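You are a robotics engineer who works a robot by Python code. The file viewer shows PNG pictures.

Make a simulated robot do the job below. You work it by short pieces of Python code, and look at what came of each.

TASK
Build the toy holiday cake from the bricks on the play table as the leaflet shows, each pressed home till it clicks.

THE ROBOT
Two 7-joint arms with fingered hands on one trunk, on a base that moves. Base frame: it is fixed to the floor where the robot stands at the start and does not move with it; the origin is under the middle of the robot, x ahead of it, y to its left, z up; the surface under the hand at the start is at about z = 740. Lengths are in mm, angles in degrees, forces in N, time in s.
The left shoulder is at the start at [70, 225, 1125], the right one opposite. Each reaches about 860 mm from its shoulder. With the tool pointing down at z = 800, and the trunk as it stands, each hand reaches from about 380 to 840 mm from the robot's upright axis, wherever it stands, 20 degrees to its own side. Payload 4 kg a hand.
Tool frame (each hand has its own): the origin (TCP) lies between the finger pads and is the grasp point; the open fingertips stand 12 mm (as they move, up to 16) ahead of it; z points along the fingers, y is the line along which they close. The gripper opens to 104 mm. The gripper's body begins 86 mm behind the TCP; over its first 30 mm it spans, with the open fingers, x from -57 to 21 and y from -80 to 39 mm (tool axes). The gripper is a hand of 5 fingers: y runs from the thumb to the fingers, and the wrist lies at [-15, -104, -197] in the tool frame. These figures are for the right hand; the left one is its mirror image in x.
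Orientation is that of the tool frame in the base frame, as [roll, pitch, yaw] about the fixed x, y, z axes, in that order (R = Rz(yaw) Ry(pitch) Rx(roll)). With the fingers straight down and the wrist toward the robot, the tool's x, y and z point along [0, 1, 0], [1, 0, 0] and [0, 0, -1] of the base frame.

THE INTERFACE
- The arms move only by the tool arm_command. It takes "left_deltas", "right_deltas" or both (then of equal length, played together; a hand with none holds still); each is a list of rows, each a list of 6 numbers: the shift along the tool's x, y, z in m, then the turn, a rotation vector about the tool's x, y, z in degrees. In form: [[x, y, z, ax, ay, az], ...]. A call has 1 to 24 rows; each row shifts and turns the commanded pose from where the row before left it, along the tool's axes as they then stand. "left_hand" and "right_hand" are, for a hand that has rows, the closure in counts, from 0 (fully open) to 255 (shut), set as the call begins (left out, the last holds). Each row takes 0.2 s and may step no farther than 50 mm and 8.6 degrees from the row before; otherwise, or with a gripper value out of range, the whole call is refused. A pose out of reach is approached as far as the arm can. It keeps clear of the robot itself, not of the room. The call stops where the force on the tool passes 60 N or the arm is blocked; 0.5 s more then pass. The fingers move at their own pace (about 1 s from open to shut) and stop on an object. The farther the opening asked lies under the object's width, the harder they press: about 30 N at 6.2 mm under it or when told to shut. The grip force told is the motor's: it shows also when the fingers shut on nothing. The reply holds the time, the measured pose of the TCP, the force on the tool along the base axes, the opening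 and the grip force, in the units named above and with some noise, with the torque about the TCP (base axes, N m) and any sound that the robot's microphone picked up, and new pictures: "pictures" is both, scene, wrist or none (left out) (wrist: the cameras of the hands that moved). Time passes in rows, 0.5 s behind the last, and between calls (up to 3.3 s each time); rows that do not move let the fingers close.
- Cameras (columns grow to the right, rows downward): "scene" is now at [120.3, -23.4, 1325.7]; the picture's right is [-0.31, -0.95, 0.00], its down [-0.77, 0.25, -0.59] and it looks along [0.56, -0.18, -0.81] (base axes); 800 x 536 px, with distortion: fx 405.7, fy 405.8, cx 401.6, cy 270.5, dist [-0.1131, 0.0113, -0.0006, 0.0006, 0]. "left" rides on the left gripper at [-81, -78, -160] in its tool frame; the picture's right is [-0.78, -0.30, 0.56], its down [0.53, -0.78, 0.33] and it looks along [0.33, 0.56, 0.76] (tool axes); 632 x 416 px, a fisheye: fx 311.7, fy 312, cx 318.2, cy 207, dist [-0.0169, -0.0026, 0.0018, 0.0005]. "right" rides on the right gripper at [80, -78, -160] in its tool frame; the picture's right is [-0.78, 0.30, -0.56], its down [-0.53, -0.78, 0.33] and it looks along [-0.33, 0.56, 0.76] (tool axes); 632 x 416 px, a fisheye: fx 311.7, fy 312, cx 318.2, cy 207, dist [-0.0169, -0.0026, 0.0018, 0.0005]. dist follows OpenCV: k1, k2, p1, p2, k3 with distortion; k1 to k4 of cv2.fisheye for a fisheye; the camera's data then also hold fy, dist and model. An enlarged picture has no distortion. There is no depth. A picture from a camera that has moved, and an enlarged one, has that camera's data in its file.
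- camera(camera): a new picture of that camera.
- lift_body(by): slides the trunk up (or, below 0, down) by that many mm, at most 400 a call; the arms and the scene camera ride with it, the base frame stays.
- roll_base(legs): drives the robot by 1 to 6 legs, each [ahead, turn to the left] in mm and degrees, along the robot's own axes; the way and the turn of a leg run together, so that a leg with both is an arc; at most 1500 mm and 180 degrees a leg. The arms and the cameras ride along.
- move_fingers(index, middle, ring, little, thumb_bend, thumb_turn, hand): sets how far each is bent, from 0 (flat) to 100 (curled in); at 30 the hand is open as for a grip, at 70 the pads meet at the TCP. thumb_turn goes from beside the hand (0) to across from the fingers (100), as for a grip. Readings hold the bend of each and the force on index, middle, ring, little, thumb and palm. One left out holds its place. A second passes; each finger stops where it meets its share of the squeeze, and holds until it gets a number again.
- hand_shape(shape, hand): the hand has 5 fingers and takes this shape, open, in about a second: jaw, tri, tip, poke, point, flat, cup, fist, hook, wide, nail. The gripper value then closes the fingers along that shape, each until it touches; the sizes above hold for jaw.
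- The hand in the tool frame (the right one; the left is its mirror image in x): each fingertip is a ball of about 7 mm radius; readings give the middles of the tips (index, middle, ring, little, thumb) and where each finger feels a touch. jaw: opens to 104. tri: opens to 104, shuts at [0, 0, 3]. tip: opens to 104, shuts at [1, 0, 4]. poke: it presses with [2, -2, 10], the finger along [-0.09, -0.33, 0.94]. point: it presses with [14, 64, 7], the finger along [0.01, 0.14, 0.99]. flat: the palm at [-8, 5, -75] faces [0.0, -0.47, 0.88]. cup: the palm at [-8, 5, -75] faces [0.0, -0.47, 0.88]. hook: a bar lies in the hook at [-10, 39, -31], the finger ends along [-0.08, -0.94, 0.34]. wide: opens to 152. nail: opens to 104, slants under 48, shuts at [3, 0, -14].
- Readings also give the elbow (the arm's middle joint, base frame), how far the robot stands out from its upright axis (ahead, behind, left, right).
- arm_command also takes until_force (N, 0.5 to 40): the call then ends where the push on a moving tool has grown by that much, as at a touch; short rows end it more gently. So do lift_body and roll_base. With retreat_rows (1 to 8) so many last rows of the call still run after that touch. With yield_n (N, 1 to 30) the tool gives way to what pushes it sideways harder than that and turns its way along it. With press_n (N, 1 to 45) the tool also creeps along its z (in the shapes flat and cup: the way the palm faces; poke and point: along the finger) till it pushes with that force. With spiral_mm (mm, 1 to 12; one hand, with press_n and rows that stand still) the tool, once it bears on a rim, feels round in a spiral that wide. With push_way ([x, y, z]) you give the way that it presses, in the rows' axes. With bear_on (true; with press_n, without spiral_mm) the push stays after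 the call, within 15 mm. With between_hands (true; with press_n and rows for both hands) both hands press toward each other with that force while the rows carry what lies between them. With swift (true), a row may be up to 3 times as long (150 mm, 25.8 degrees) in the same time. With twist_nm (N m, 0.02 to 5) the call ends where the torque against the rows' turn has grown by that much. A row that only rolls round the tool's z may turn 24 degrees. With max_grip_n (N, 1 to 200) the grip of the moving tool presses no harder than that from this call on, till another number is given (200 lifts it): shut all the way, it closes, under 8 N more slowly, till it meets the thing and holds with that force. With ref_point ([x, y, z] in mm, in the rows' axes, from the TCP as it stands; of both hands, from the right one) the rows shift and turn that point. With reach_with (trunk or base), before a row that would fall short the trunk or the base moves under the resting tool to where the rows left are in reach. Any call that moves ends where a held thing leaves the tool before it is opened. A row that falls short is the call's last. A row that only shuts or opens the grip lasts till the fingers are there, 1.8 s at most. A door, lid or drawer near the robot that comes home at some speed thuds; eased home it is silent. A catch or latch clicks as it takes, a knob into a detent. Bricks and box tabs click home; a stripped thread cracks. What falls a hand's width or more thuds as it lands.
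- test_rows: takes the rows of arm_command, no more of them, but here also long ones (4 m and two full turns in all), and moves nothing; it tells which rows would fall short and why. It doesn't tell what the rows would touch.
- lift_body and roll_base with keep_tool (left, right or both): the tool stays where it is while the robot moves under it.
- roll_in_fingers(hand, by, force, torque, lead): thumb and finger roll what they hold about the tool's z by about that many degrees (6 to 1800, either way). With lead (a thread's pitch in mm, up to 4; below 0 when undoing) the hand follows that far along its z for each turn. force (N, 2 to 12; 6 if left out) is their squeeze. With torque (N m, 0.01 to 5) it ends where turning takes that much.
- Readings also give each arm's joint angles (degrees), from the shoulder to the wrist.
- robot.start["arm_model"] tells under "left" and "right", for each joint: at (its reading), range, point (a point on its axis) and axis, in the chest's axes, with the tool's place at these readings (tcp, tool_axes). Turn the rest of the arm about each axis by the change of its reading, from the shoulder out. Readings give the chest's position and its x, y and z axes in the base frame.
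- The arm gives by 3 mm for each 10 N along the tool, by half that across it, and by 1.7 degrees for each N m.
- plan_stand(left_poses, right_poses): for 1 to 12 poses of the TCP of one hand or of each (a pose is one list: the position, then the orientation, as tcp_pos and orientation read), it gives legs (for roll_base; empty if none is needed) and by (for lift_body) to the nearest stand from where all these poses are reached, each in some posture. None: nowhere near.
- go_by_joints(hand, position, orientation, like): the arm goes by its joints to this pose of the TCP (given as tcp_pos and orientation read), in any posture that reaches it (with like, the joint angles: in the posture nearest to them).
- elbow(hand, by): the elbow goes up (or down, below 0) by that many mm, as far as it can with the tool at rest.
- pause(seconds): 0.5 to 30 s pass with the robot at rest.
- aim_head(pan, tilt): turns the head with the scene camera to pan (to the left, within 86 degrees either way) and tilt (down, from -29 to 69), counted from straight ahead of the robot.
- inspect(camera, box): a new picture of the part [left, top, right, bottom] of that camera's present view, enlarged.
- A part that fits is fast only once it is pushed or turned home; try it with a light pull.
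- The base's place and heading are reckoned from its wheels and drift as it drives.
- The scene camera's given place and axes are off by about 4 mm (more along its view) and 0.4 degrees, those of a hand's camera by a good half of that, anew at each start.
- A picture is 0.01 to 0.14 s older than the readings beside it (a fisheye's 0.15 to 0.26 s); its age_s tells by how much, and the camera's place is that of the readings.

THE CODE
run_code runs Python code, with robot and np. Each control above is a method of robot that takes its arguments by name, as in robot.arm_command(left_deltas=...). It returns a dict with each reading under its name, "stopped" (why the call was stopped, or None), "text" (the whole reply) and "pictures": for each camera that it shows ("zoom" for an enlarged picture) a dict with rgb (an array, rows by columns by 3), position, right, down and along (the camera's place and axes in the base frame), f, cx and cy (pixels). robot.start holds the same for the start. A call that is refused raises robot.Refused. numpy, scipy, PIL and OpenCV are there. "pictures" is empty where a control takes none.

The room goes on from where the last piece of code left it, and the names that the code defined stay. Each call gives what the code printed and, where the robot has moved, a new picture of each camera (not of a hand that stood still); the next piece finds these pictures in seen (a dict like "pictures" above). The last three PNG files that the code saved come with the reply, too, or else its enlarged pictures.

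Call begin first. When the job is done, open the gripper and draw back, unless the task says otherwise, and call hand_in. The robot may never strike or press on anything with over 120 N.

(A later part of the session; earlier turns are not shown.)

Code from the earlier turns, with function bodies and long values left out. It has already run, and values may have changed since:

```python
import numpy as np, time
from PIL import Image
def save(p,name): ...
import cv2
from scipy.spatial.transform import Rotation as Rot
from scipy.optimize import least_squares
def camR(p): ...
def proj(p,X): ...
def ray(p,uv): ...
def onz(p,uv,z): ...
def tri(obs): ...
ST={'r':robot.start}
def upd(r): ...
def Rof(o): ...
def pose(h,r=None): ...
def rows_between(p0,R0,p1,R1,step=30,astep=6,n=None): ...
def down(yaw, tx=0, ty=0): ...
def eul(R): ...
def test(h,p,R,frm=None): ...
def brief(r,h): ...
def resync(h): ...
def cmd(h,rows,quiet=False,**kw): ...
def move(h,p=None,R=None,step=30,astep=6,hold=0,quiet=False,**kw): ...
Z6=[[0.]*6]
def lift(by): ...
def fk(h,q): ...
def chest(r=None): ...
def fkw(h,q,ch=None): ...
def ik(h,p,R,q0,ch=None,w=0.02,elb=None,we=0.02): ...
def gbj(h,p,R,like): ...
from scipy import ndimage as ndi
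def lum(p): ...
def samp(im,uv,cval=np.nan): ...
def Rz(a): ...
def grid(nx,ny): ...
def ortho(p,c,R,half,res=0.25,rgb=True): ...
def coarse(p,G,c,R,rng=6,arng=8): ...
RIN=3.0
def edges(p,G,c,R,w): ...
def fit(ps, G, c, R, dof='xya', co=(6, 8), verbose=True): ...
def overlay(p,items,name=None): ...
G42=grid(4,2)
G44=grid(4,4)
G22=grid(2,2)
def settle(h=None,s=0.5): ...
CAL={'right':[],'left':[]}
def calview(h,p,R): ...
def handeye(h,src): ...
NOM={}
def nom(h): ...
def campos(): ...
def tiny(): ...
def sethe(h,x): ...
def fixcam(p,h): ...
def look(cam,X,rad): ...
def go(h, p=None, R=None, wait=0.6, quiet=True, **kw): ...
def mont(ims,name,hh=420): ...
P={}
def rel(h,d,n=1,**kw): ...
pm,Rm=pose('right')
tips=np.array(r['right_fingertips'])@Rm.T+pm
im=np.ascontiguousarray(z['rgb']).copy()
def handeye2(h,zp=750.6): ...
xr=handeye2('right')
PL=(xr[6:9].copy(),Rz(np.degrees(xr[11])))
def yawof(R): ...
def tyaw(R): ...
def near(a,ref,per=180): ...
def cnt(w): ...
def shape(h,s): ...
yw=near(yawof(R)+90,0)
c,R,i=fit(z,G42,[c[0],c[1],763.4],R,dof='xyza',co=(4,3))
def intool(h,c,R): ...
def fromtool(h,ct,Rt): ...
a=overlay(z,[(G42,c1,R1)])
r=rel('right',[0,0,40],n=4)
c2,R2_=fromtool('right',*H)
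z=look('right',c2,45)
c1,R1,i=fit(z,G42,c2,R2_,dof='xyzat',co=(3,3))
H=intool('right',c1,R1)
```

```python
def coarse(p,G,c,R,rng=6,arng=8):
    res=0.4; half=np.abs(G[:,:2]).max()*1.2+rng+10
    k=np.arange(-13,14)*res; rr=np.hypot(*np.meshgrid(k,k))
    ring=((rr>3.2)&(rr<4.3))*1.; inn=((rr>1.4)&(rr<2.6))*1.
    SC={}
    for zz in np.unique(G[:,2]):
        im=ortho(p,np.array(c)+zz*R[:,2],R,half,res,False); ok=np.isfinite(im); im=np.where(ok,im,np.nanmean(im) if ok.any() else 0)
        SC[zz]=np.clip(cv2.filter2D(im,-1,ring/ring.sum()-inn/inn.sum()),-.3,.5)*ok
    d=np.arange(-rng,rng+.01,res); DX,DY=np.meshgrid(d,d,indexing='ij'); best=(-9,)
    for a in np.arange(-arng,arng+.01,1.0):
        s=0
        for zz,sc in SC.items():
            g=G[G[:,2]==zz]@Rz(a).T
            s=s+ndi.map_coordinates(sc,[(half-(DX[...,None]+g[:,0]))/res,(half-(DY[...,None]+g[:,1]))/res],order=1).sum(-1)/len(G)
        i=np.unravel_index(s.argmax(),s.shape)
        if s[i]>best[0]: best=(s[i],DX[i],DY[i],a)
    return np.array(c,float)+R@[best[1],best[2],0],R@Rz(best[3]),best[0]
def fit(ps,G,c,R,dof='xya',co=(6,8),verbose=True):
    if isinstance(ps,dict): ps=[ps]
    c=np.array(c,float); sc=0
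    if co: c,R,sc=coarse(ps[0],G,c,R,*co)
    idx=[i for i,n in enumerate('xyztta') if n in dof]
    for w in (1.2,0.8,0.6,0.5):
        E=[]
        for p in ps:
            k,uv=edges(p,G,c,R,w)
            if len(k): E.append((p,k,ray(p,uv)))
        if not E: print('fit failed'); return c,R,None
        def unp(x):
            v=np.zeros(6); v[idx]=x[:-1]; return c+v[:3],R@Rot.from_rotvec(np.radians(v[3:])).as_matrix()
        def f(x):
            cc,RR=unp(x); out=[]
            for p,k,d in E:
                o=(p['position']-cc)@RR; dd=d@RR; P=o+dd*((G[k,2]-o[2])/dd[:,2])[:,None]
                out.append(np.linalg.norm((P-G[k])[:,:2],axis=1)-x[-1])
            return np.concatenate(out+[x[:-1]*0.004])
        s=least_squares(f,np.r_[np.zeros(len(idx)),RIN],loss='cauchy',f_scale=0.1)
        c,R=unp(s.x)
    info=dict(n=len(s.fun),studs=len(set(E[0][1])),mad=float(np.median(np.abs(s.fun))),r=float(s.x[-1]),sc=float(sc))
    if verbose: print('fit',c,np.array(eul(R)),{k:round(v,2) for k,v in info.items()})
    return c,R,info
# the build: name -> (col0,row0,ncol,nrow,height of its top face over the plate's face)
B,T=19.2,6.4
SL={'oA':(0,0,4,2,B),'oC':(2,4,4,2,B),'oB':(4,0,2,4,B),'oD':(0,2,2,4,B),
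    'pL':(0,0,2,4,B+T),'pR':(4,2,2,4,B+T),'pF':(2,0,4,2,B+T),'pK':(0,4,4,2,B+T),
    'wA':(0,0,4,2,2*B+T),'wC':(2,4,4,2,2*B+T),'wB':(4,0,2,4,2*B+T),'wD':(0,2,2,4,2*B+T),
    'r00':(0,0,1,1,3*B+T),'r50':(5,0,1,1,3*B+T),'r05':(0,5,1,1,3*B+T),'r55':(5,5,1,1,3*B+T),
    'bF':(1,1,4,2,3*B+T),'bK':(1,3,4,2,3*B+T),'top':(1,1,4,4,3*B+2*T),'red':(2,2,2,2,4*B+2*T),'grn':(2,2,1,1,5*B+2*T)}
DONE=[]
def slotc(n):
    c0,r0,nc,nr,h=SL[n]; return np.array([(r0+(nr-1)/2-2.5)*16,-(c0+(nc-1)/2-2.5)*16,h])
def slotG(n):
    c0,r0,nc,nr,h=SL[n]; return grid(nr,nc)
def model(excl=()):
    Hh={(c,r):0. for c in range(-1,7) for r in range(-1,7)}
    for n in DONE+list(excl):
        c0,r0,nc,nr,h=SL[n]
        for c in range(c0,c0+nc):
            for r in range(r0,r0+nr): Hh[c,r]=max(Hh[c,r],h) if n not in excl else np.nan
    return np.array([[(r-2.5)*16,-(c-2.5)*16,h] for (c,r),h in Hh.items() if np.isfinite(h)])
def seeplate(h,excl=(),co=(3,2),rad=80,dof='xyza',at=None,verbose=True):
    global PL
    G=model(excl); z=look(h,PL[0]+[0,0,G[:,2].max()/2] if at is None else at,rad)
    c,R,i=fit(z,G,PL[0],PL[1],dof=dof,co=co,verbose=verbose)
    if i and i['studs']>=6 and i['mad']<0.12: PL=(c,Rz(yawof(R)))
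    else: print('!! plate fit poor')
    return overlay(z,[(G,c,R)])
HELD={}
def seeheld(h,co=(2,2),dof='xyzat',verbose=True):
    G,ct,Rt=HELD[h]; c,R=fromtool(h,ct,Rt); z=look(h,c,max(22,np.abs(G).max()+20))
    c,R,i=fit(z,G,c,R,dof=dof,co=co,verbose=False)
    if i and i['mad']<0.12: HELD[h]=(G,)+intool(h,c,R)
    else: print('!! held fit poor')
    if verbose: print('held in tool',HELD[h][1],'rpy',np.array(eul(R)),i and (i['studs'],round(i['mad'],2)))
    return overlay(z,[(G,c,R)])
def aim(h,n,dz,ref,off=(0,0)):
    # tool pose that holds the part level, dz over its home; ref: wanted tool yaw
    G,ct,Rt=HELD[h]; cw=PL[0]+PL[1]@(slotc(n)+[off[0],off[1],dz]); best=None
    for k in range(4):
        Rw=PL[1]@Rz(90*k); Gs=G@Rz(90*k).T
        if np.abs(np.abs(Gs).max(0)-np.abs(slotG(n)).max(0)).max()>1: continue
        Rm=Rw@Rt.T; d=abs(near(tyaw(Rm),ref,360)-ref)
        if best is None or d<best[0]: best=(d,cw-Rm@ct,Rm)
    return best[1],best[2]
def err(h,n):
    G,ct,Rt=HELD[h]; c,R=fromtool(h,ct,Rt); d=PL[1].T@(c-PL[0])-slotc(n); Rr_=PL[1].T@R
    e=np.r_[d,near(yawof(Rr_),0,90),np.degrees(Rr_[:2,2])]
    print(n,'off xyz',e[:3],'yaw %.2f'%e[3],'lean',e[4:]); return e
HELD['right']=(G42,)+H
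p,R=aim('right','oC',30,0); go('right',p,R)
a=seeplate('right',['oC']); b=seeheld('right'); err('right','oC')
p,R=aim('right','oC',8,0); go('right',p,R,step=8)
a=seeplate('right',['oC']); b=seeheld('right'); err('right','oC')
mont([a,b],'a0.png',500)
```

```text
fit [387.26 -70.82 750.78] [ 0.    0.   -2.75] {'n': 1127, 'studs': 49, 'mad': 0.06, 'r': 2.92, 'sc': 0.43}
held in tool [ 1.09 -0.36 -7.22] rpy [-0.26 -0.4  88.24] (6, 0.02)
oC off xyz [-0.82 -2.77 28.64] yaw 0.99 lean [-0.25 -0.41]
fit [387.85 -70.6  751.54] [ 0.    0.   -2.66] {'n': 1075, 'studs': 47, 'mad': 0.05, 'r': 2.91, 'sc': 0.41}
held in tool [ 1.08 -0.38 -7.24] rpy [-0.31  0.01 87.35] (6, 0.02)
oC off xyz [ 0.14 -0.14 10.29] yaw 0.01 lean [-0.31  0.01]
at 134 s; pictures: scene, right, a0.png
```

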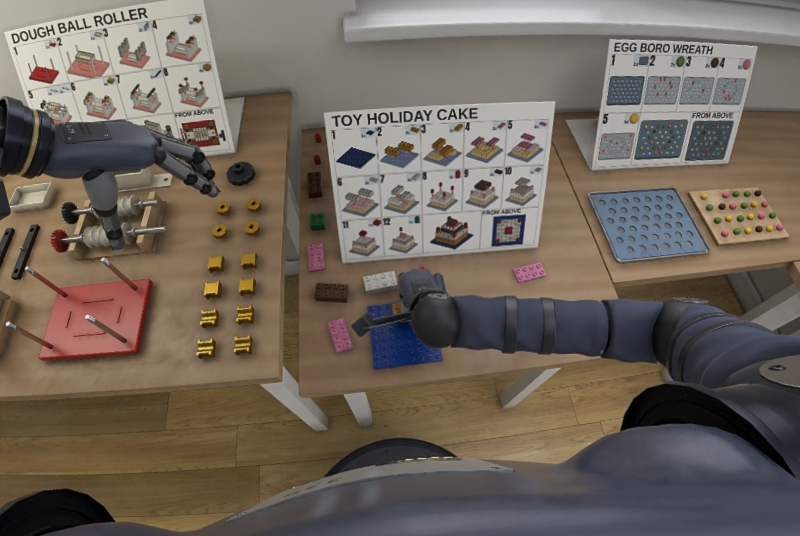

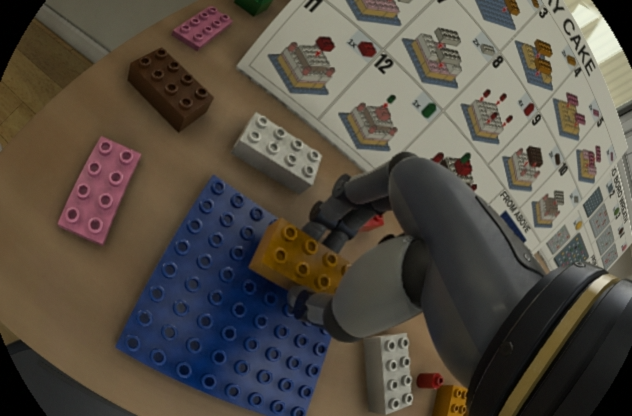

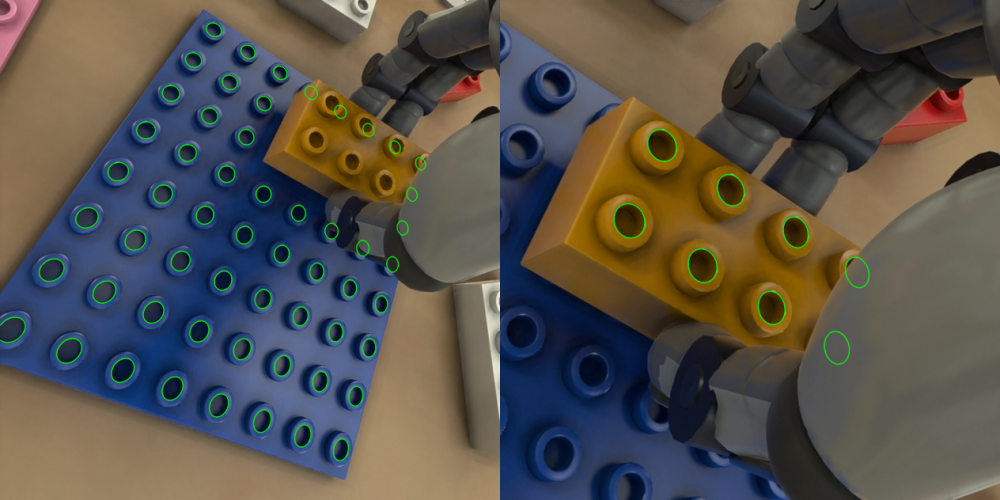

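```python
def brief(r,h):
    s=f"{h[0]} t={r['clock']} p={r[h+'_tcp_pos']} F={r[h+'_wrist_force']} w={r[h+'_grip_width']} gf={r[h+'_grip_force']} ff={r[h+'_finger forces']}"
    known=set(robot.start.keys())
    ex={k:v for k,v in r.items() if k not in known and 'joints allow' not in k and not k.startswith('stopped in') and not (k.startswith(('left_','right_')) and not k.startswith(h))}
    if r['stopped']: s+=f" STOP={r['stopped'][:90]}"
    if ex: s+=f" {ex}"
    print(s)
r=rel('right',[0,0,-12],n=12,until_force=5); r=settle(); brief(r,'right')
a=seeplate('right',['oC']); b=seeheld('right'); err('right','oC')
mont([a,b],'a0.png',500)
```

```text
r t=136.0 p=[420.2, -89.0, 766.7] F=[-0.5, -0.1, 0.9] w=26.3 gf=17.8 ff=[8.0, 9.1, 0.1, 0.1, 17.3, 0.0] STOP=stopped in row 9 (right hand): the force on the tool changed by as much as was asked; the  {'right_touch': [[7.4, 14.4, 3.2], [-8.7, 15.5, 3.0], None, None, [-0.4, -16.1, 3.1]]}
r t=136.5 p=[420.2, -89.0, 766.7] F=[-0.4, -0.5, 1.3] w=26.2 gf=17.8 ff=[7.8, 9.0, 0.0, 0.0, 17.4, 0.1] {'right_mean force': [-0.78, -0.72, 1.54], 'right_touch': [[8.2, 15.0, 3.5], [-9.2, 15.0, 3.9], None, None, [0.2, -16.7, 2.9]]}
fit [387.95 -70.99 750.36] [ 0.    0.   -2.63] {'n': 1062, 'studs': 46, 'mad': 0.05, 'r': 2.91, 'sc': 0.4}
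held in tool [ 1.23 -0.49 -7.37] rpy [-0.19  0.3  87.68] (6, 0.02)
oC off xyz [0.38 0.69 4.5 ] yaw 0.31 lean [-0.19  0.3 ]
at 137 s; pictures: scene, right, a0.png
```

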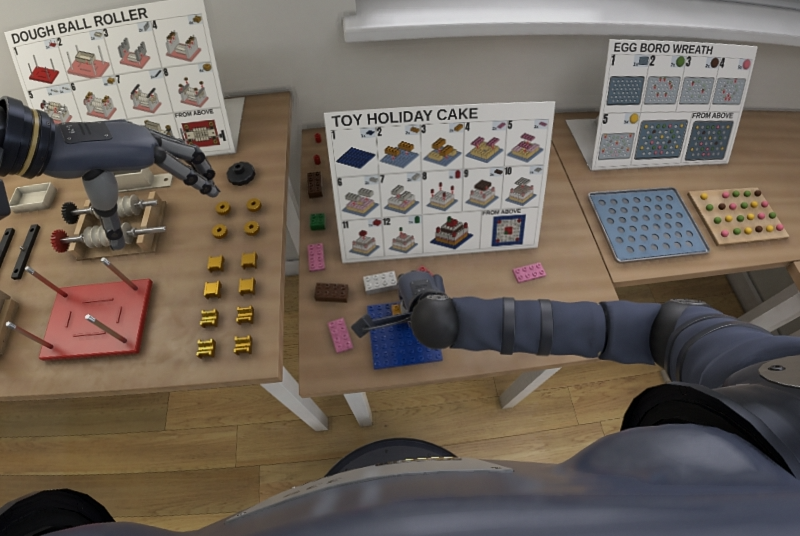

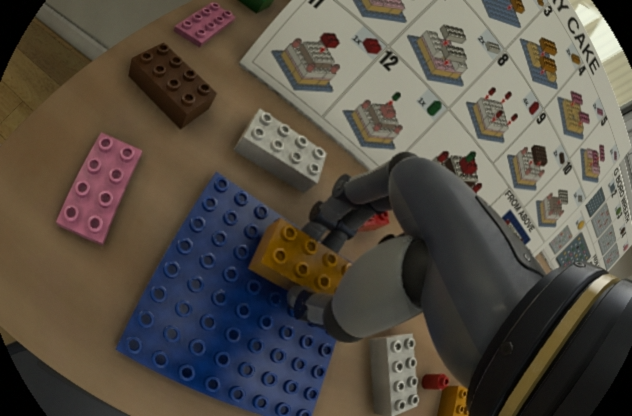

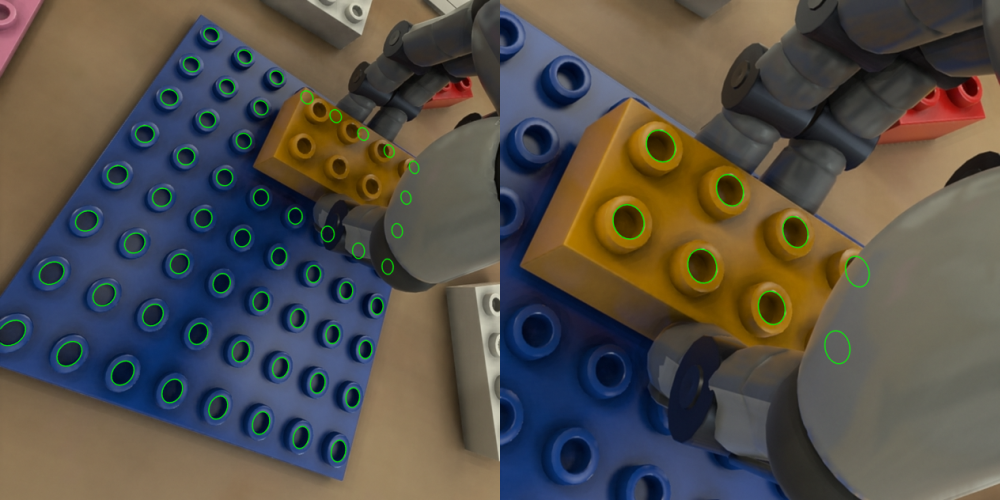

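```python
r=cmd('right',Z6*5,press_n=20,spiral_mm=2); r=settle(); brief(r,'right')
a=seeplate('right',['oC']); b=seeheld('right',co=(4,3)); err('right','oC')
mont([a,b],'a0.png',500)
```

```text
r t=153.5 p=[420.0, -89.8, 765.3] F=[-1.3, -1.3, 4.2] w=26.1 gf=18.0 ff=[9.0, 8.4, 0.0, 0.1, 17.7, 0.1] {'right_mean force': [-0.14, -0.3, 5.32], 'right_touch': [[7.9, 15.1, 2.9], [-9.0, 15.1, 4.0], None, None, [0.2, -17.7, 3.2]], 'the right tool went since the first touch': [-0.6, -0.9, -1.3]}
r t=154.0 p=[419.9, -89.8, 765.4] F=[-0.3, -1.2, 3.5] w=26.1 gf=17.9 ff=[9.1, 8.6, 0.1, 0.0, 17.4, 0.0] {'right_mean force': [0.23, -0.29, 3.03], 'right_touch': [[8.3, 15.2, 4.0], [-9.1, 15.1, 4.2], None, None, [0.2, -17.8, 2.7]]}
fit [388.5  -70.11 750.84] [ 0.    0.   -3.97] {'n': 1057, 'studs': 46, 'mad': 0.05, 'r': 2.91, 'sc': 0.39}
held in tool [ 1.48 -0.67 -8.02] rpy [-0.24  0.04 85.94] (6, 0.02)
oC off xyz [-0.2  -0.03  3.37] yaw -0.09 lean [-0.24  0.05]
at 154 s; pictures: scene, a0.png
```

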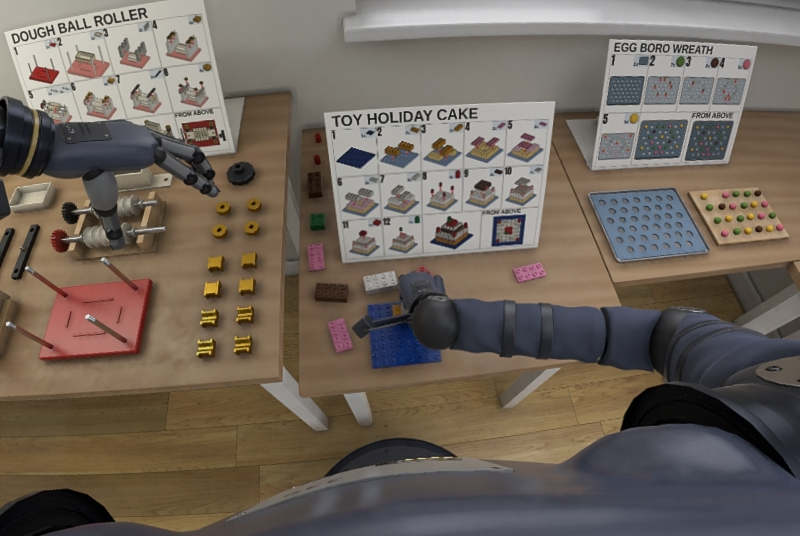

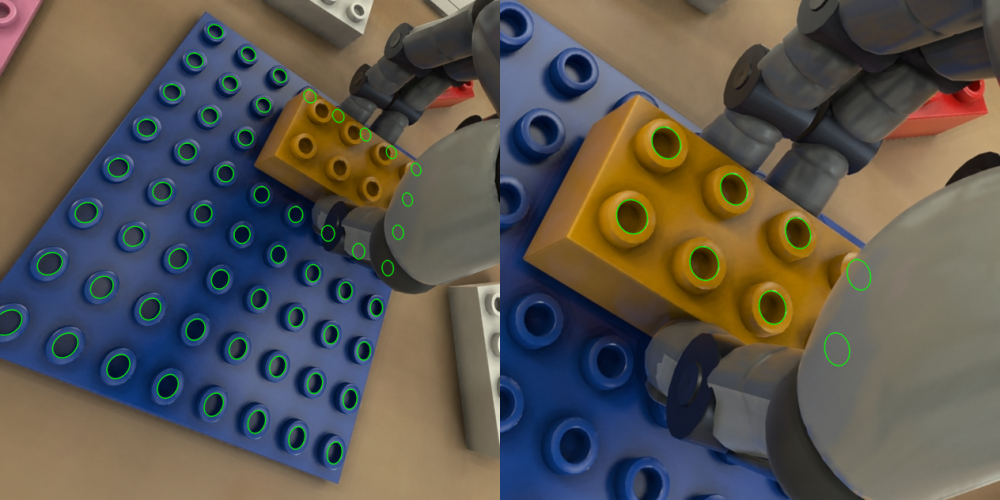

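```python
r=rel('right',[0,0,-12],n=12,until_force=22); r=settle(); brief(r,'right')
a=seeplate('right',['oC']); b=seeheld('right',co=(4,3)); err('right','oC')
mont([a,b],'a0.png',500)
```

```text
r t=156.6 p=[421.1, -88.7, 763.1] F=[-1.9, -2.2, 20.8] w=26.7 gf=18.5 ff=[9.6, 9.1, 0.0, 0.1, 25.8, 0.1] {'right_touch': [[8.5, 14.4, 2.7], [-9.1, 14.2, 3.1], None, None, [-0.7, -19.3, 4.4]]}
r t=157.1 p=[421.1, -88.7, 763.1] F=[-1.4, -3.1, 19.7] w=27.1 gf=18.5 ff=[9.6, 9.4, 0.0, 0.0, 25.4, 0.0] {'right_mean force': [-1.38, -2.02, 20.27], 'right_touch': [[7.5, 14.8, 2.7], [-8.8, 14.2, 2.5], None, None, [-0.7, -18.6, 3.8]]}
fit [389.18 -69.56 751.37] [ 0.  0. -4.] {'n': 1053, 'studs': 46, 'mad': 0.05, 'r': 2.9, 'sc': 0.39}
held in tool [ 1.07 -1.25 -9.32] rpy [-0.78  0.45 85.98] (6, 0.02)
oC off xyz [-0.36  0.11  1.82] yaw -0.02 lean [-0.78  0.45]
at 157 s; pictures: scene, a0.png
```

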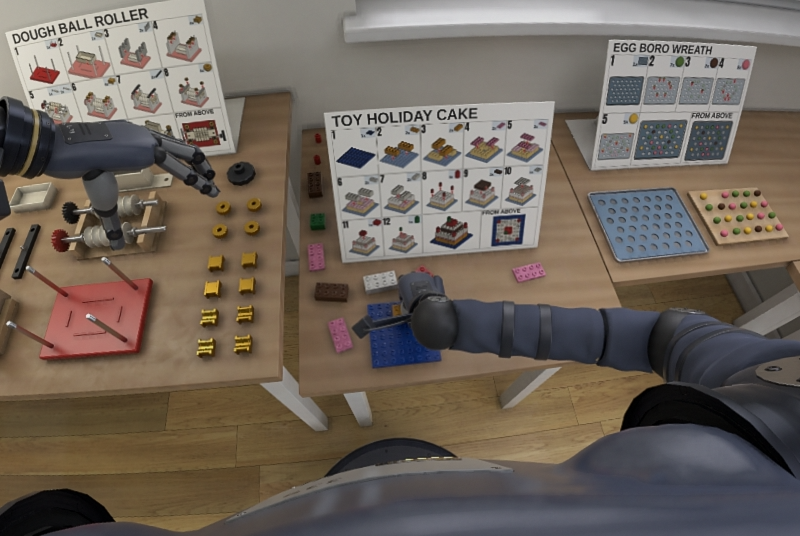

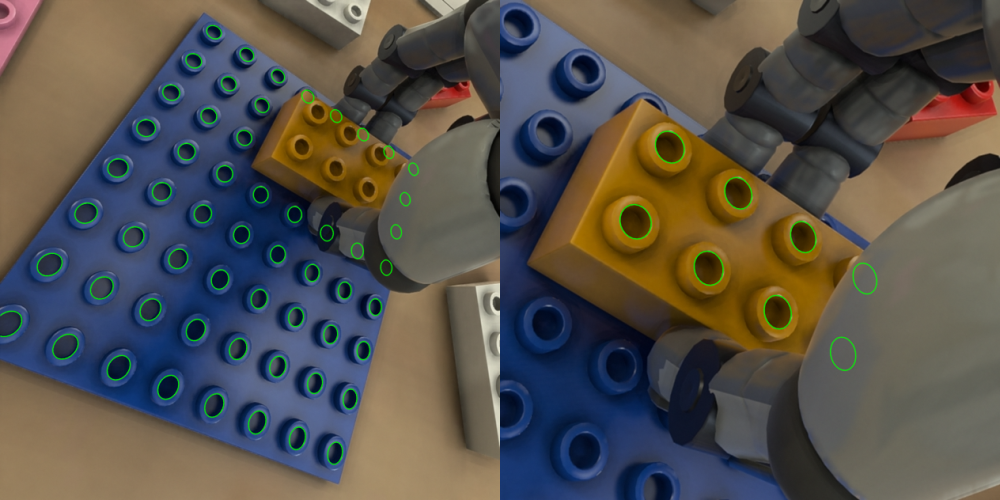

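```python
r=rel('right',[0,0,5.5],n=3)
r=cmd('right',Z6*2,grip=cnt(44))
r=rel('right',[0,0,45],n=4)
r=shape('right','poke'); print(r['right_fingertips'],r['right_bend']); settle()
def seeslot(h,n,dz=0,dof='xyzat',co=(2,2),rad=None):
    G=slotG(n); c=PL[0]+PL[1]@(slotc(n)+[0,0,dz]); z=look(h,c,rad or max(22,np.abs(G).max()+20))
    c,R,i=fit(z,G,c,PL[1],dof=dof,co=co,verbose=False)
    d=PL[1].T@(c-PL[0])-slotc(n); Rr_=PL[1].T@R
    print(n,'sits at',d,'yaw %.2f'%yawof(Rr_),'lean',np.degrees(Rr_[:2,2]),i and (i['studs'],round(i['mad'],2)))
    return overlay(z,[(G,c,R)])
a=seeplate('right',['oC']); b=seeslot('right','oC',1.5)
mont([a,b],'a0.png',500)
```

```text
r t=157.9 p=[421.0, -88.7, 763.4] F=[-0.1, -2.5, 10.7] w=26.8 gf=17.9 ff=[9.6, 9.1, 0.1, 0.0, 19.1, 0.1] {'right_touch': [[7.5, 14.9, 2.9], [-9.1, 14.2, 2.6], None, None, [0.1, -17.3, 2.9]]}
r t=159.9 p=[422.2, -89.7, 762.5] F=[0.0, 0.0, 0.0] w=43.3 gf=0.0 ff=[0.0, 0.0, 0.0, 0.0, 0.0, 0.0] {'right_mean force': [0.01, -0.15, 0.72]}
r t=161.1 p=[419.8, -90.5, 802.3] F=[-0.1, -0.2, -0.1] w=43.3 gf=0.1 ff=[0.1, 0.1, 0.0, 0.1, 0.1, 0.0]
[[1.8, 5.1, 4.3], [-9.5, -4.6, -42.3], [-24.9, -7.4, -51.2], [-37.1, -9.1, -55.3], [10.3, -1.3, -38.8]] [67.0, 90.0, 92.0, 92.0, 100.0, 95.0]
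fit [389.43 -71.47 750.37] [ 0.    0.   -3.67] {'n': 1181, 'studs': 52, 'mad': 0.05, 'r': 2.93, 'sc': 0.47}
oC sits at [-0.28  0.13  1.79] yaw 0.10 lean [-0.94  0.42] (6, 0.01)
at 163 s; pictures: scene, right, a0.png
```

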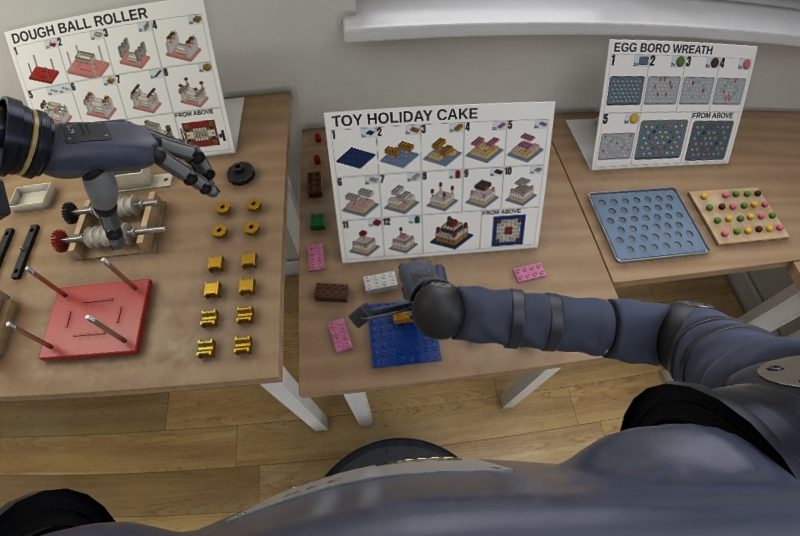

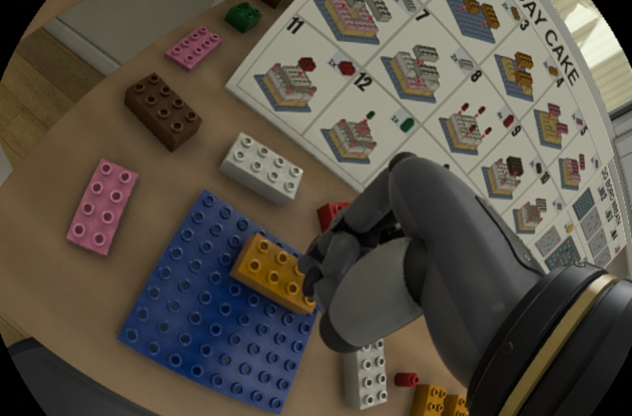

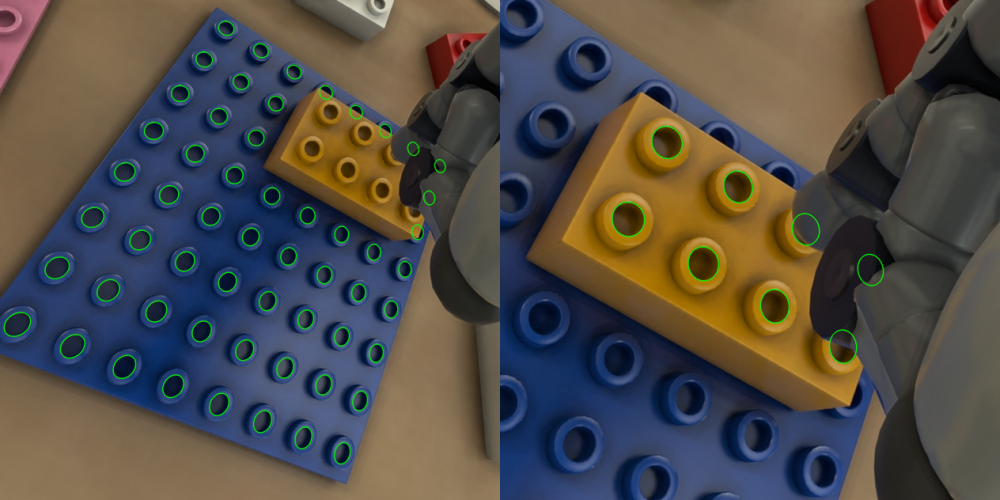

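```python
def tipat(h,X,R):
    t=np.array(ST['r'][h+'_fingertips'][0]); return np.array(X)-R@t
Rp=down(yawof(PL[1])+0,-12)
X=PL[0]+PL[1]@(slotc('oC')+[0,0,-4.4+7+2])
go('right',tipat('right',X+[0,0,20],Rp),Rp)
pm,Rm=pose('right'); d=tipat('right',X+[0,0,5],Rm)-pm; rel('right',d,n=3); settle()
print(ST['r']['right_joint angles'])
r=rel('right',[0,0,-20],n=20,until_force=38); print(r['text'][-300:]); print(r['right_fingertips'][0])
r=rel('right',[0,0,45],n=5); settle()
a=seeplate('right',['oC']); b=seeslot('right','oC',0.5)
mont([a,b],'a0.png',500)
```

```text
r t=165.6 p=[419.9, -91.7, 783.9] F=[0.3, 0.0, 0.0] w=0.0 gf=0.1 ff=[0.0, 0.0, 0.0, 0.0, 0.1, 0.0]
[22.9, 33.3, -78.2, 109.7, -20.3, -76.0, 87.8]
r t=170.5 p=[420.3, -92.1, 774.1] F=[-2.4, -3.3, 22.8] w=0.0 gf=0.0 ff=[23.2, 0.0, 0.0, 0.1, 0.0, 0.0] {'right_touch': [[4.7, 1.3, 10.0], None, None, None, None]}
he tool's z of: [100.0, -110.0]
trunk travel left (down, up): [-771.0, 169.0]
robot x, y, heading: [1.3, 0.4, 0.1]
stands out: [503.0, 270.0, 602.0, 455.0]
chest position: [-3.2, -0.7, 1276.2]
chest axes: [[1.0, -0.0001, 0.0021], [0.0001, 1.0, 0.0], [-0.0021, 0.0, 1.0]]
head pan, tilt: [-10.1, 60.0]
[3.4, -2.4, 2.1]
r t=171.8 p=[420.1, -92.2, 808.8] F=[0.3, 0.0, 0.5] w=0.0 gf=0.1 ff=[0.1, 0.0, 0.1, 0.1, 0.1, 0.1]
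fit [392.07 -71.82 750.29] [ 0.    0.   -3.44] {'n': 1166, 'studs': 50, 'mad': 0.03, 'r': 2.89, 'sc': 0.44}
oC sits at [ 0.39 -0.05  0.26] yaw 0.09 lean [ 0.75 -0.02] (7, 0.01)
at 172 s; pictures: scene, right, a0.png
```

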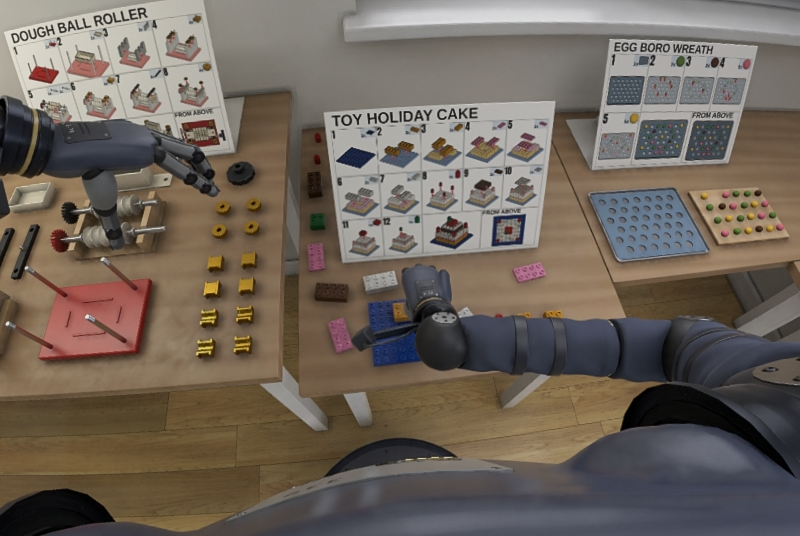

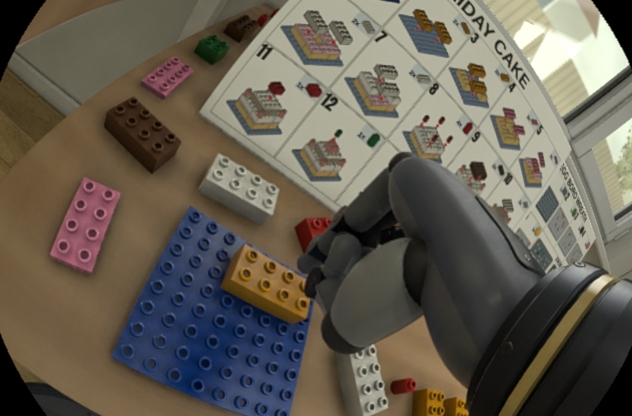

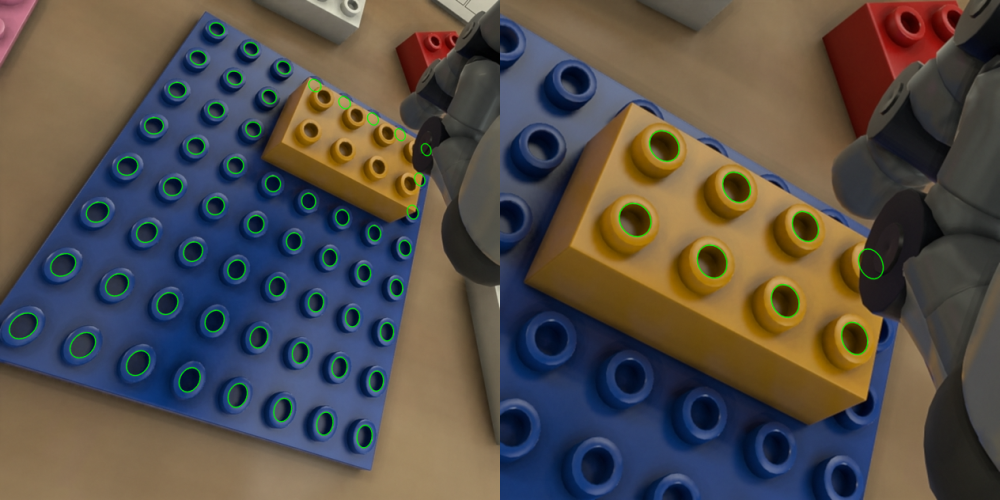

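```python
def pokeR(h,yaw):
    f=np.array([-0.09 if h=='right' else 0.09,-0.33,0.94]); f/=np.linalg.norm(f)
    ax=np.cross(f,[0,0,1]); a=np.arcsin(np.linalg.norm(ax))
    return down(yaw)@Rot.from_rotvec(ax/np.linalg.norm(ax)*a).as_matrix()
Rp=pokeR('right',yawof(PL[1])+45); print(Rp@[-0.09,-0.33,0.94], ST['r']['right_fingertips'][0])
X=PL[0]+PL[1]@(slotc('oC')+[0,0,-4.4+7])
go('right',tipat('right',X+[0,0,25],Rp),Rp)
a=seeplate('right',['oC']);X=PL[0]+PL[1]@(slotc('oC')+[0,0,-4.4+7])
pm,Rm=pose('right'); d=tipat('right',X+[0,0,6],Rm)-pm; rel('right',d,n=3,quiet=True); settle()
r=rel('right',[0,0,-10],n=10,until_force=5); print(r['right_fingertips'][0])
r=rel('right',[0,0,-10],n=10,until_force=15); print(r['right_fingertips'][0])
r=rel('right',[0,0,-10],n=10,until_force=16); print(r['right_fingertips'][0])
tiny()
```

```text
[ 0. -0. -1.] [2.0, 1.1, 2.5]
fit [394.1  -73.23 751.78] [ 0.   0.  -3.5] {'n': 1207, 'studs': 51, 'mad': 0.06, 'r': 2.86, 'sc': 0.46}
r t=178.9 p=[423.8, -93.3, 775.4] F=[-0.2, -0.9, 1.0] w=0.0 gf=0.0 ff=[1.5, 0.1, 0.1, 0.0, 0.1, 0.0] STOP=stopped in row 10 (right hand): the force on the tool changed by as much as was asked; the {'right_touch': [[3.9, -1.6, 5.4], None, None, None, None]}
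[2.0, 1.1, 2.5]
r t=181.4 p=[423.8, -92.8, 775.2] F=[0.5, -0.3, 1.2] w=0.0 gf=0.1 ff=[1.3, 0.0, 0.0, 0.0, 0.1, 0.0] STOP=stopped in row 10 (right hand): the force on the tool changed by as much as was asked; the {'right_touch': [[3.2, 3.0, 7.7], None, None, None, None], 'heard': 'click'}
[2.0, 1.1, 2.5]
r t=183.9 p=[425.6, -92.9, 775.3] F=[0.5, -0.3, 1.1] w=0.0 gf=0.1 ff=[1.4, 0.1, 0.0, 0.0, 0.0, 0.0] STOP=stopped in row 10 (right hand): the force on the tool changed by as much as was asked; the {'right_touch': [[2.5, 1.0, 9.8], None, None, None, None]}
[2.5, -0.4, 3.4]
at 184 s; pictures: scene, right, t.png
```

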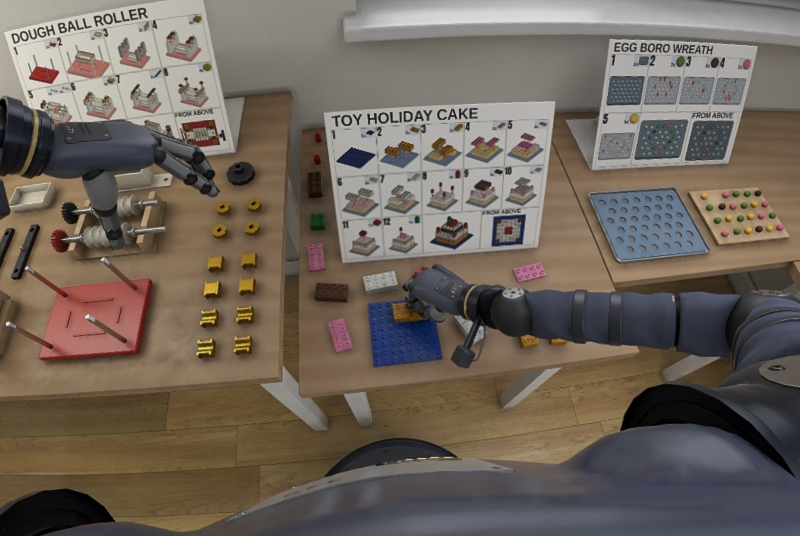

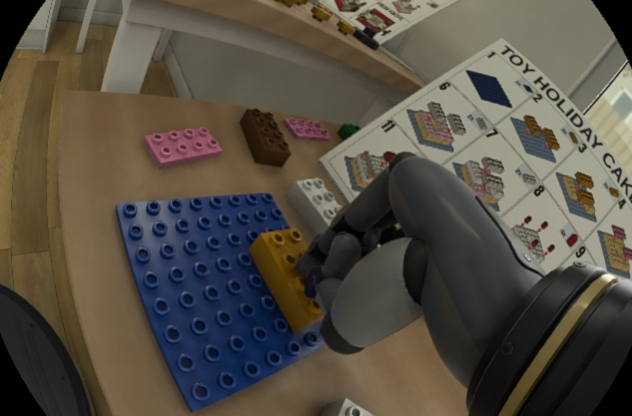

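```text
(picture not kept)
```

```python
r=rel('right',[0,0,45],n=5,quiet=True); settle()
go('right',pose('right')[0]+[25,-10,5],down(20))
shape('right','tri'); settle()
a=seeplate('right',['oC']); b=seeslot('right','oC',0)
DONE.append('oC')
mont([a,b],'a0.png',500)
```

```text
fit [391.77 -71.3  751.31] [ 0.    0.   -3.45] {'n': 1304, 'studs': 55, 'mad': 0.04, 'r': 2.94, 'sc': 0.49}
oC sits at [ 0.22 -0.02  0.47] yaw 0.07 lean [0.55 0.08] (8, 0.01)
at 189 s; pictures: scene, right, a0.png
```

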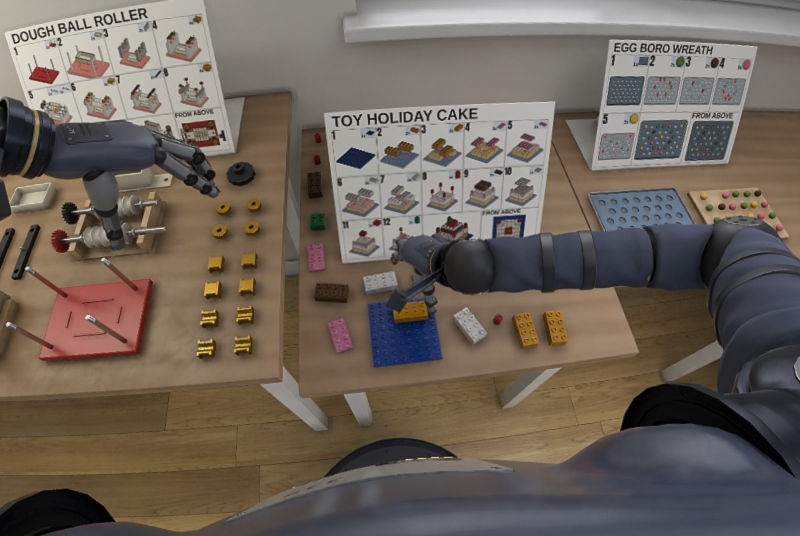

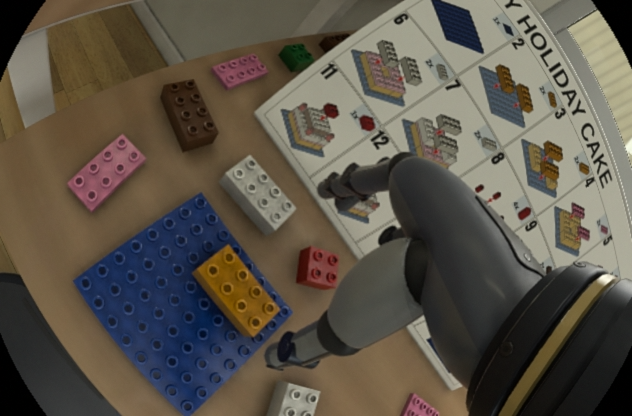

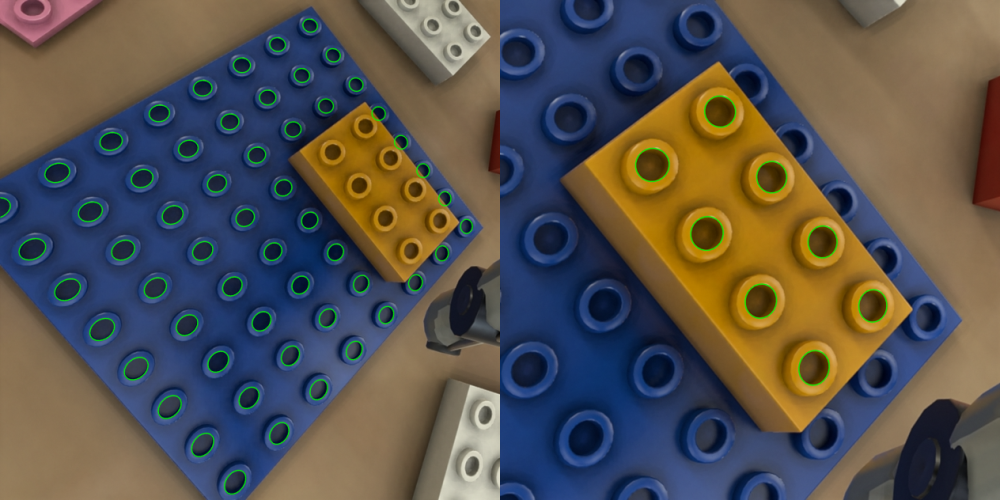

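```python
def seat(h,n,verbose=True,dz=0):
    # part against its neighbours in one and the same picture
    G=slotG(n); c=PL[0]+PL[1]@(slotc(n)+[0,0,dz]); z=look(h,c-[0,0,8],np.abs(G).max()+34)
    Gm=model([n]); Gm=Gm[np.linalg.norm((Gm-slotc(n))[:,:2],axis=1)<90]
    cp,Rp,i0=fit(z,Gm,PL[0],PL[1],dof='xyzat',co=None,verbose=False)
    c,R,i=fit(z,G,cp+Rp@(slotc(n)+[0,0,dz]),Rp,dof='xyzat' if len(G)>2 else 'xy',co=(2,1),verbose=False)
    d=Rp.T@(c-cp)-slotc(n); Rr_=Rp.T@R
    print(n,'seat',d,'yaw %.2f'%yawof(Rr_),'lean',np.degrees(Rr_[:2,2]),i and (i['studs'],round(i['mad'],2)),i0 and (i0['studs'],round(i0['mad'],2)))
    return overlay(z,[(G,c,R),(Gm,cp,Rp)])
DONE.remove('oC')
vp=pose('right'); seat('right','oC')
shape('right','poke'); Rp=pokeR('right',yawof(PL[1])+45)
X=PL[0]+PL[1]@(slotc('oC')+[0,0,-4.4+7])
go('right',tipat('right',X+[0,0,25],Rp),Rp)
a=seeplate('right',['oC']);X=PL[0]+PL[1]@(slotc('oC')+[0,0,-4.4+7])
pm,Rm=pose('right'); d=tipat('right',X+[0,0,4],Rm)-pm; rel('right',d,n=3,quiet=True); settle()
r=rel('right',[0,0,-24],n=24,until_force=30); print(r['right_fingertips'][0])
r=rel('right',[0,0,45],n=5,quiet=True); settle()
go('right',*vp); shape('right','tri'); settle()
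a=seeplate('right',['oC']); b=seat('right','oC'); DONE.append('oC')
mont([b],'a0.png',500)
```

```text
oC seat [ 0.35 -0.    0.2 ] yaw 0.05 lean [0.83 0.1 ] (8, 0.03) (30, 0.04)
fit [390.61 -73.25 750.48] [ 0.   0.  -3.4] {'n': 1201, 'studs': 51, 'mad': 0.05, 'r': 2.85, 'sc': 0.46}
r t=202.2 p=[427.3, -92.0, 773.5] F=[0.1, -0.2, 1.8] w=0.0 gf=0.0 ff=[3.0, 0.1, 0.1, 0.0, 0.0, 0.0] STOP=stopped in row 24 (right hand): the force on the tool changed by as much as was asked; the {'right_touch': [[1.2, 4.5, 9.1], None, None, None, None]}
[2.5, 2.8, 4.7]
fit [391.67 -74.87 752.62] [ 0.   0.  -2.2] {'n': 31, 'studs': 2, 'mad': 0.16, 'r': 2.96, 'sc': 0.08}
!! plate fit poor
oC seat [-50.12  34.59 187.41] yaw -11.49 lean [28.99 11.54] (1, 0.0) (6, 0.03)
at 208 s; pictures: scene, a0.png
```

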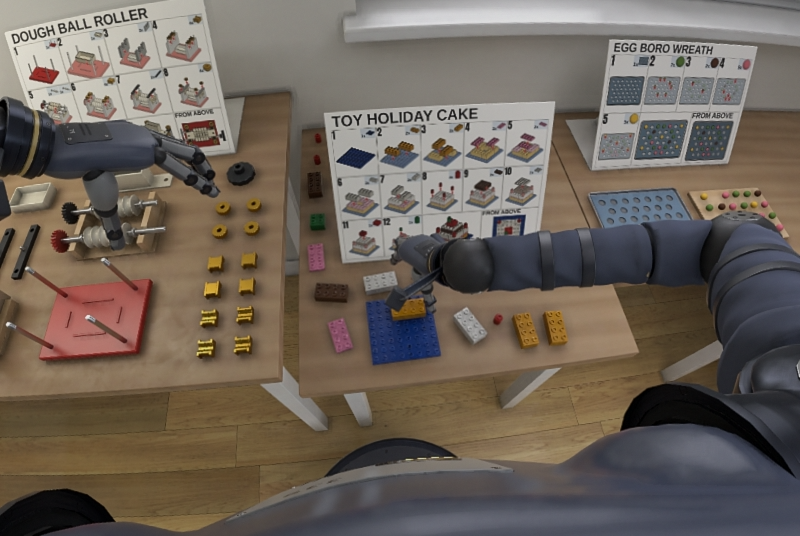

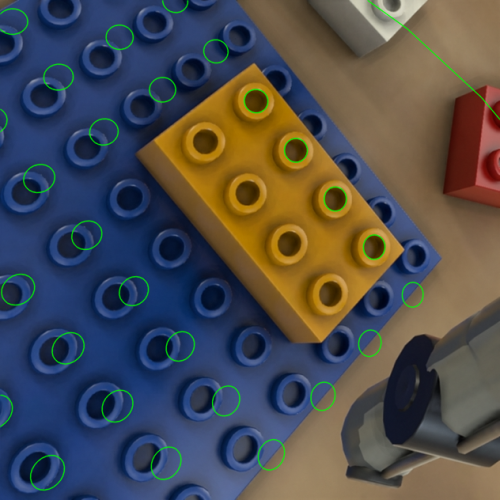

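```python
def seeplate(h,excl=(),co=(7,4),rad=80,dof='xyza',at=None,verbose=True):
    global PL
    G=model(excl); z=look(h,PL[0]+[0,0,G[:,2].max()/2] if at is None else at,rad)
    c,R,i=fit(z,G,PL[0],PL[1],dof=dof,co=co,verbose=False)
    if i and i['studs']>=8 and i['mad']<0.11:
        if verbose: print('plate',c,'yaw %.2f'%yawof(R),'moved',c-PL[0],i['studs'],round(i['mad'],2))
        PL=(c,Rz(yawof(R)))
    else: print('!! plate fit poor',c,i); overlay(z,[(G,c,R)],'poor.png'); raise RuntimeError('plate fit poor')
    return overlay(z,[(G,c,R)])
a=seeplate('right',co=(10,5)); DONE.remove('oC'); b=seat('right','oC'); DONE.append('oC')
mont([a,b],'a0.png',500)
```

```text
plate [397.27 -69.59 751.42] yaw -2.48 moved [6.66 3.66 0.95] 64 0.06
oC seat [0.14 0.04 0.16] yaw 0.02 lean [0.33 0.04] (8, 0.03) (31, 0.04)
at 211 s; pictures: a0.png
```

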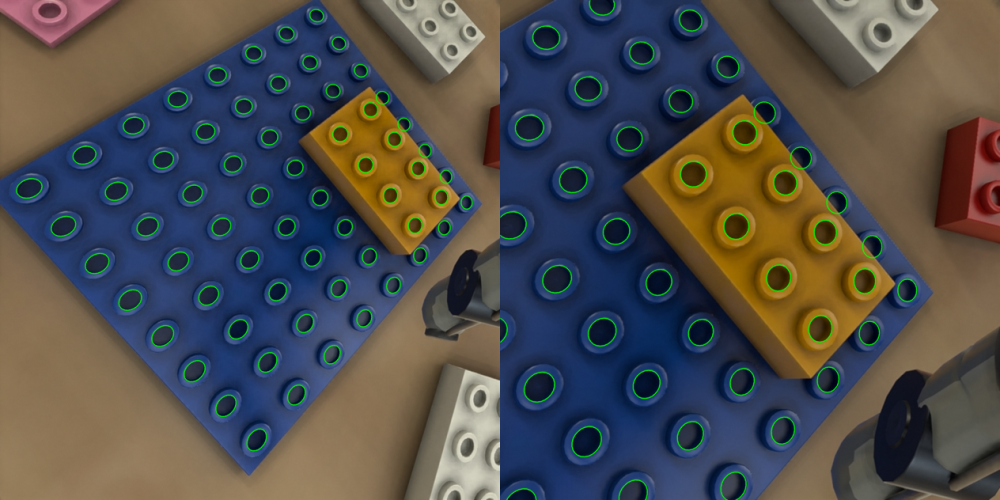

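```python
SAFE=850
def travel(h,xy,R,z=None,zs=None,**kw):
    zs=zs or SAFE
    p,R0=pose(h)
    if p[2]<zs-8: go(h,[p[0],p[1],zs],R0,wait=0,step=20)
    go(h,[xy[0],xy[1],max(zs,z or zs)],R,wait=0 if (z and z<zs) else 0.6,**kw)
    if z and z<zs: go(h,[xy[0],xy[1],z],R,step=20)
def nudge(h,p,R=None,step=6,wait=0.6,**kw):
    return go(h,p,R,step=step,wait=wait,**kw)
def hover(h,n,G,ref,sh,w,top,along=0,across=0,zh=32,short=False,co=(6,6),tilt=(0,0)):
    # top: height of the stud tops; along: grip point's shift on the tool's x
    c,R=P[n]
    if ST['r'][h+'_shape']!=sh: shape(h,sh)
    def tp():
        yw=near(yawof(R)+(0 if short else 90),ref,90 if G is G44 or G is G22 else 180); Rt=down(yw)
        return c[:2]+(Rt@[along,across,0])[:2],down(yw,*tilt)
    xy,Rt=tp(); travel(h,xy,Rt,top+zh,grip=cnt(w))
    z=look(h,[c[0],c[1],top],np.abs(G).max()+26); c,R,i=fit(z,G,[c[0],c[1],top],R,dof='xyza',co=co); P[n]=(c,R)
    xy,Rt=tp(); return xy,Rt,overlay(z,[(G,c,R)])
def grab(h,n,G,xy,Rt,zt,N,up=45):
    c,R=P[n]
    r=go(h,[xy[0],xy[1],zt+12],Rt,step=8,until_force=4)
    if r['stopped']: raise RuntimeError('touched early')
    pm,Rm=pose(h); r=rel(h,np.array([xy[0],xy[1],zt])-pm,n=4,until_force=3,quiet=True)
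    if r['stopped']: brief(r,h); raise RuntimeError('touched early')
    r=cmd(h,Z6*2,grip=255,max_grip_n=N); HELD[h]=(G,)+intool(h,c,R)
    r=rel(h,[0,0,up],n=5); settle()
    return seeheld(h,co=(4,5))
xy,Rt,a=hover('right','o3',G42,90,'tri',43,763.5,across=-1.5)
Image.fromarray(a).save('a0.png')
```

```text
fit [ 342.24 -360.78  764.09] [ 0.    0.   -7.83] {'n': 196, 'studs': 8, 'mad': 0.02, 'r': 2.9, 'sc': 0.5}
at 218 s; pictures: scene, right, a0.png
```

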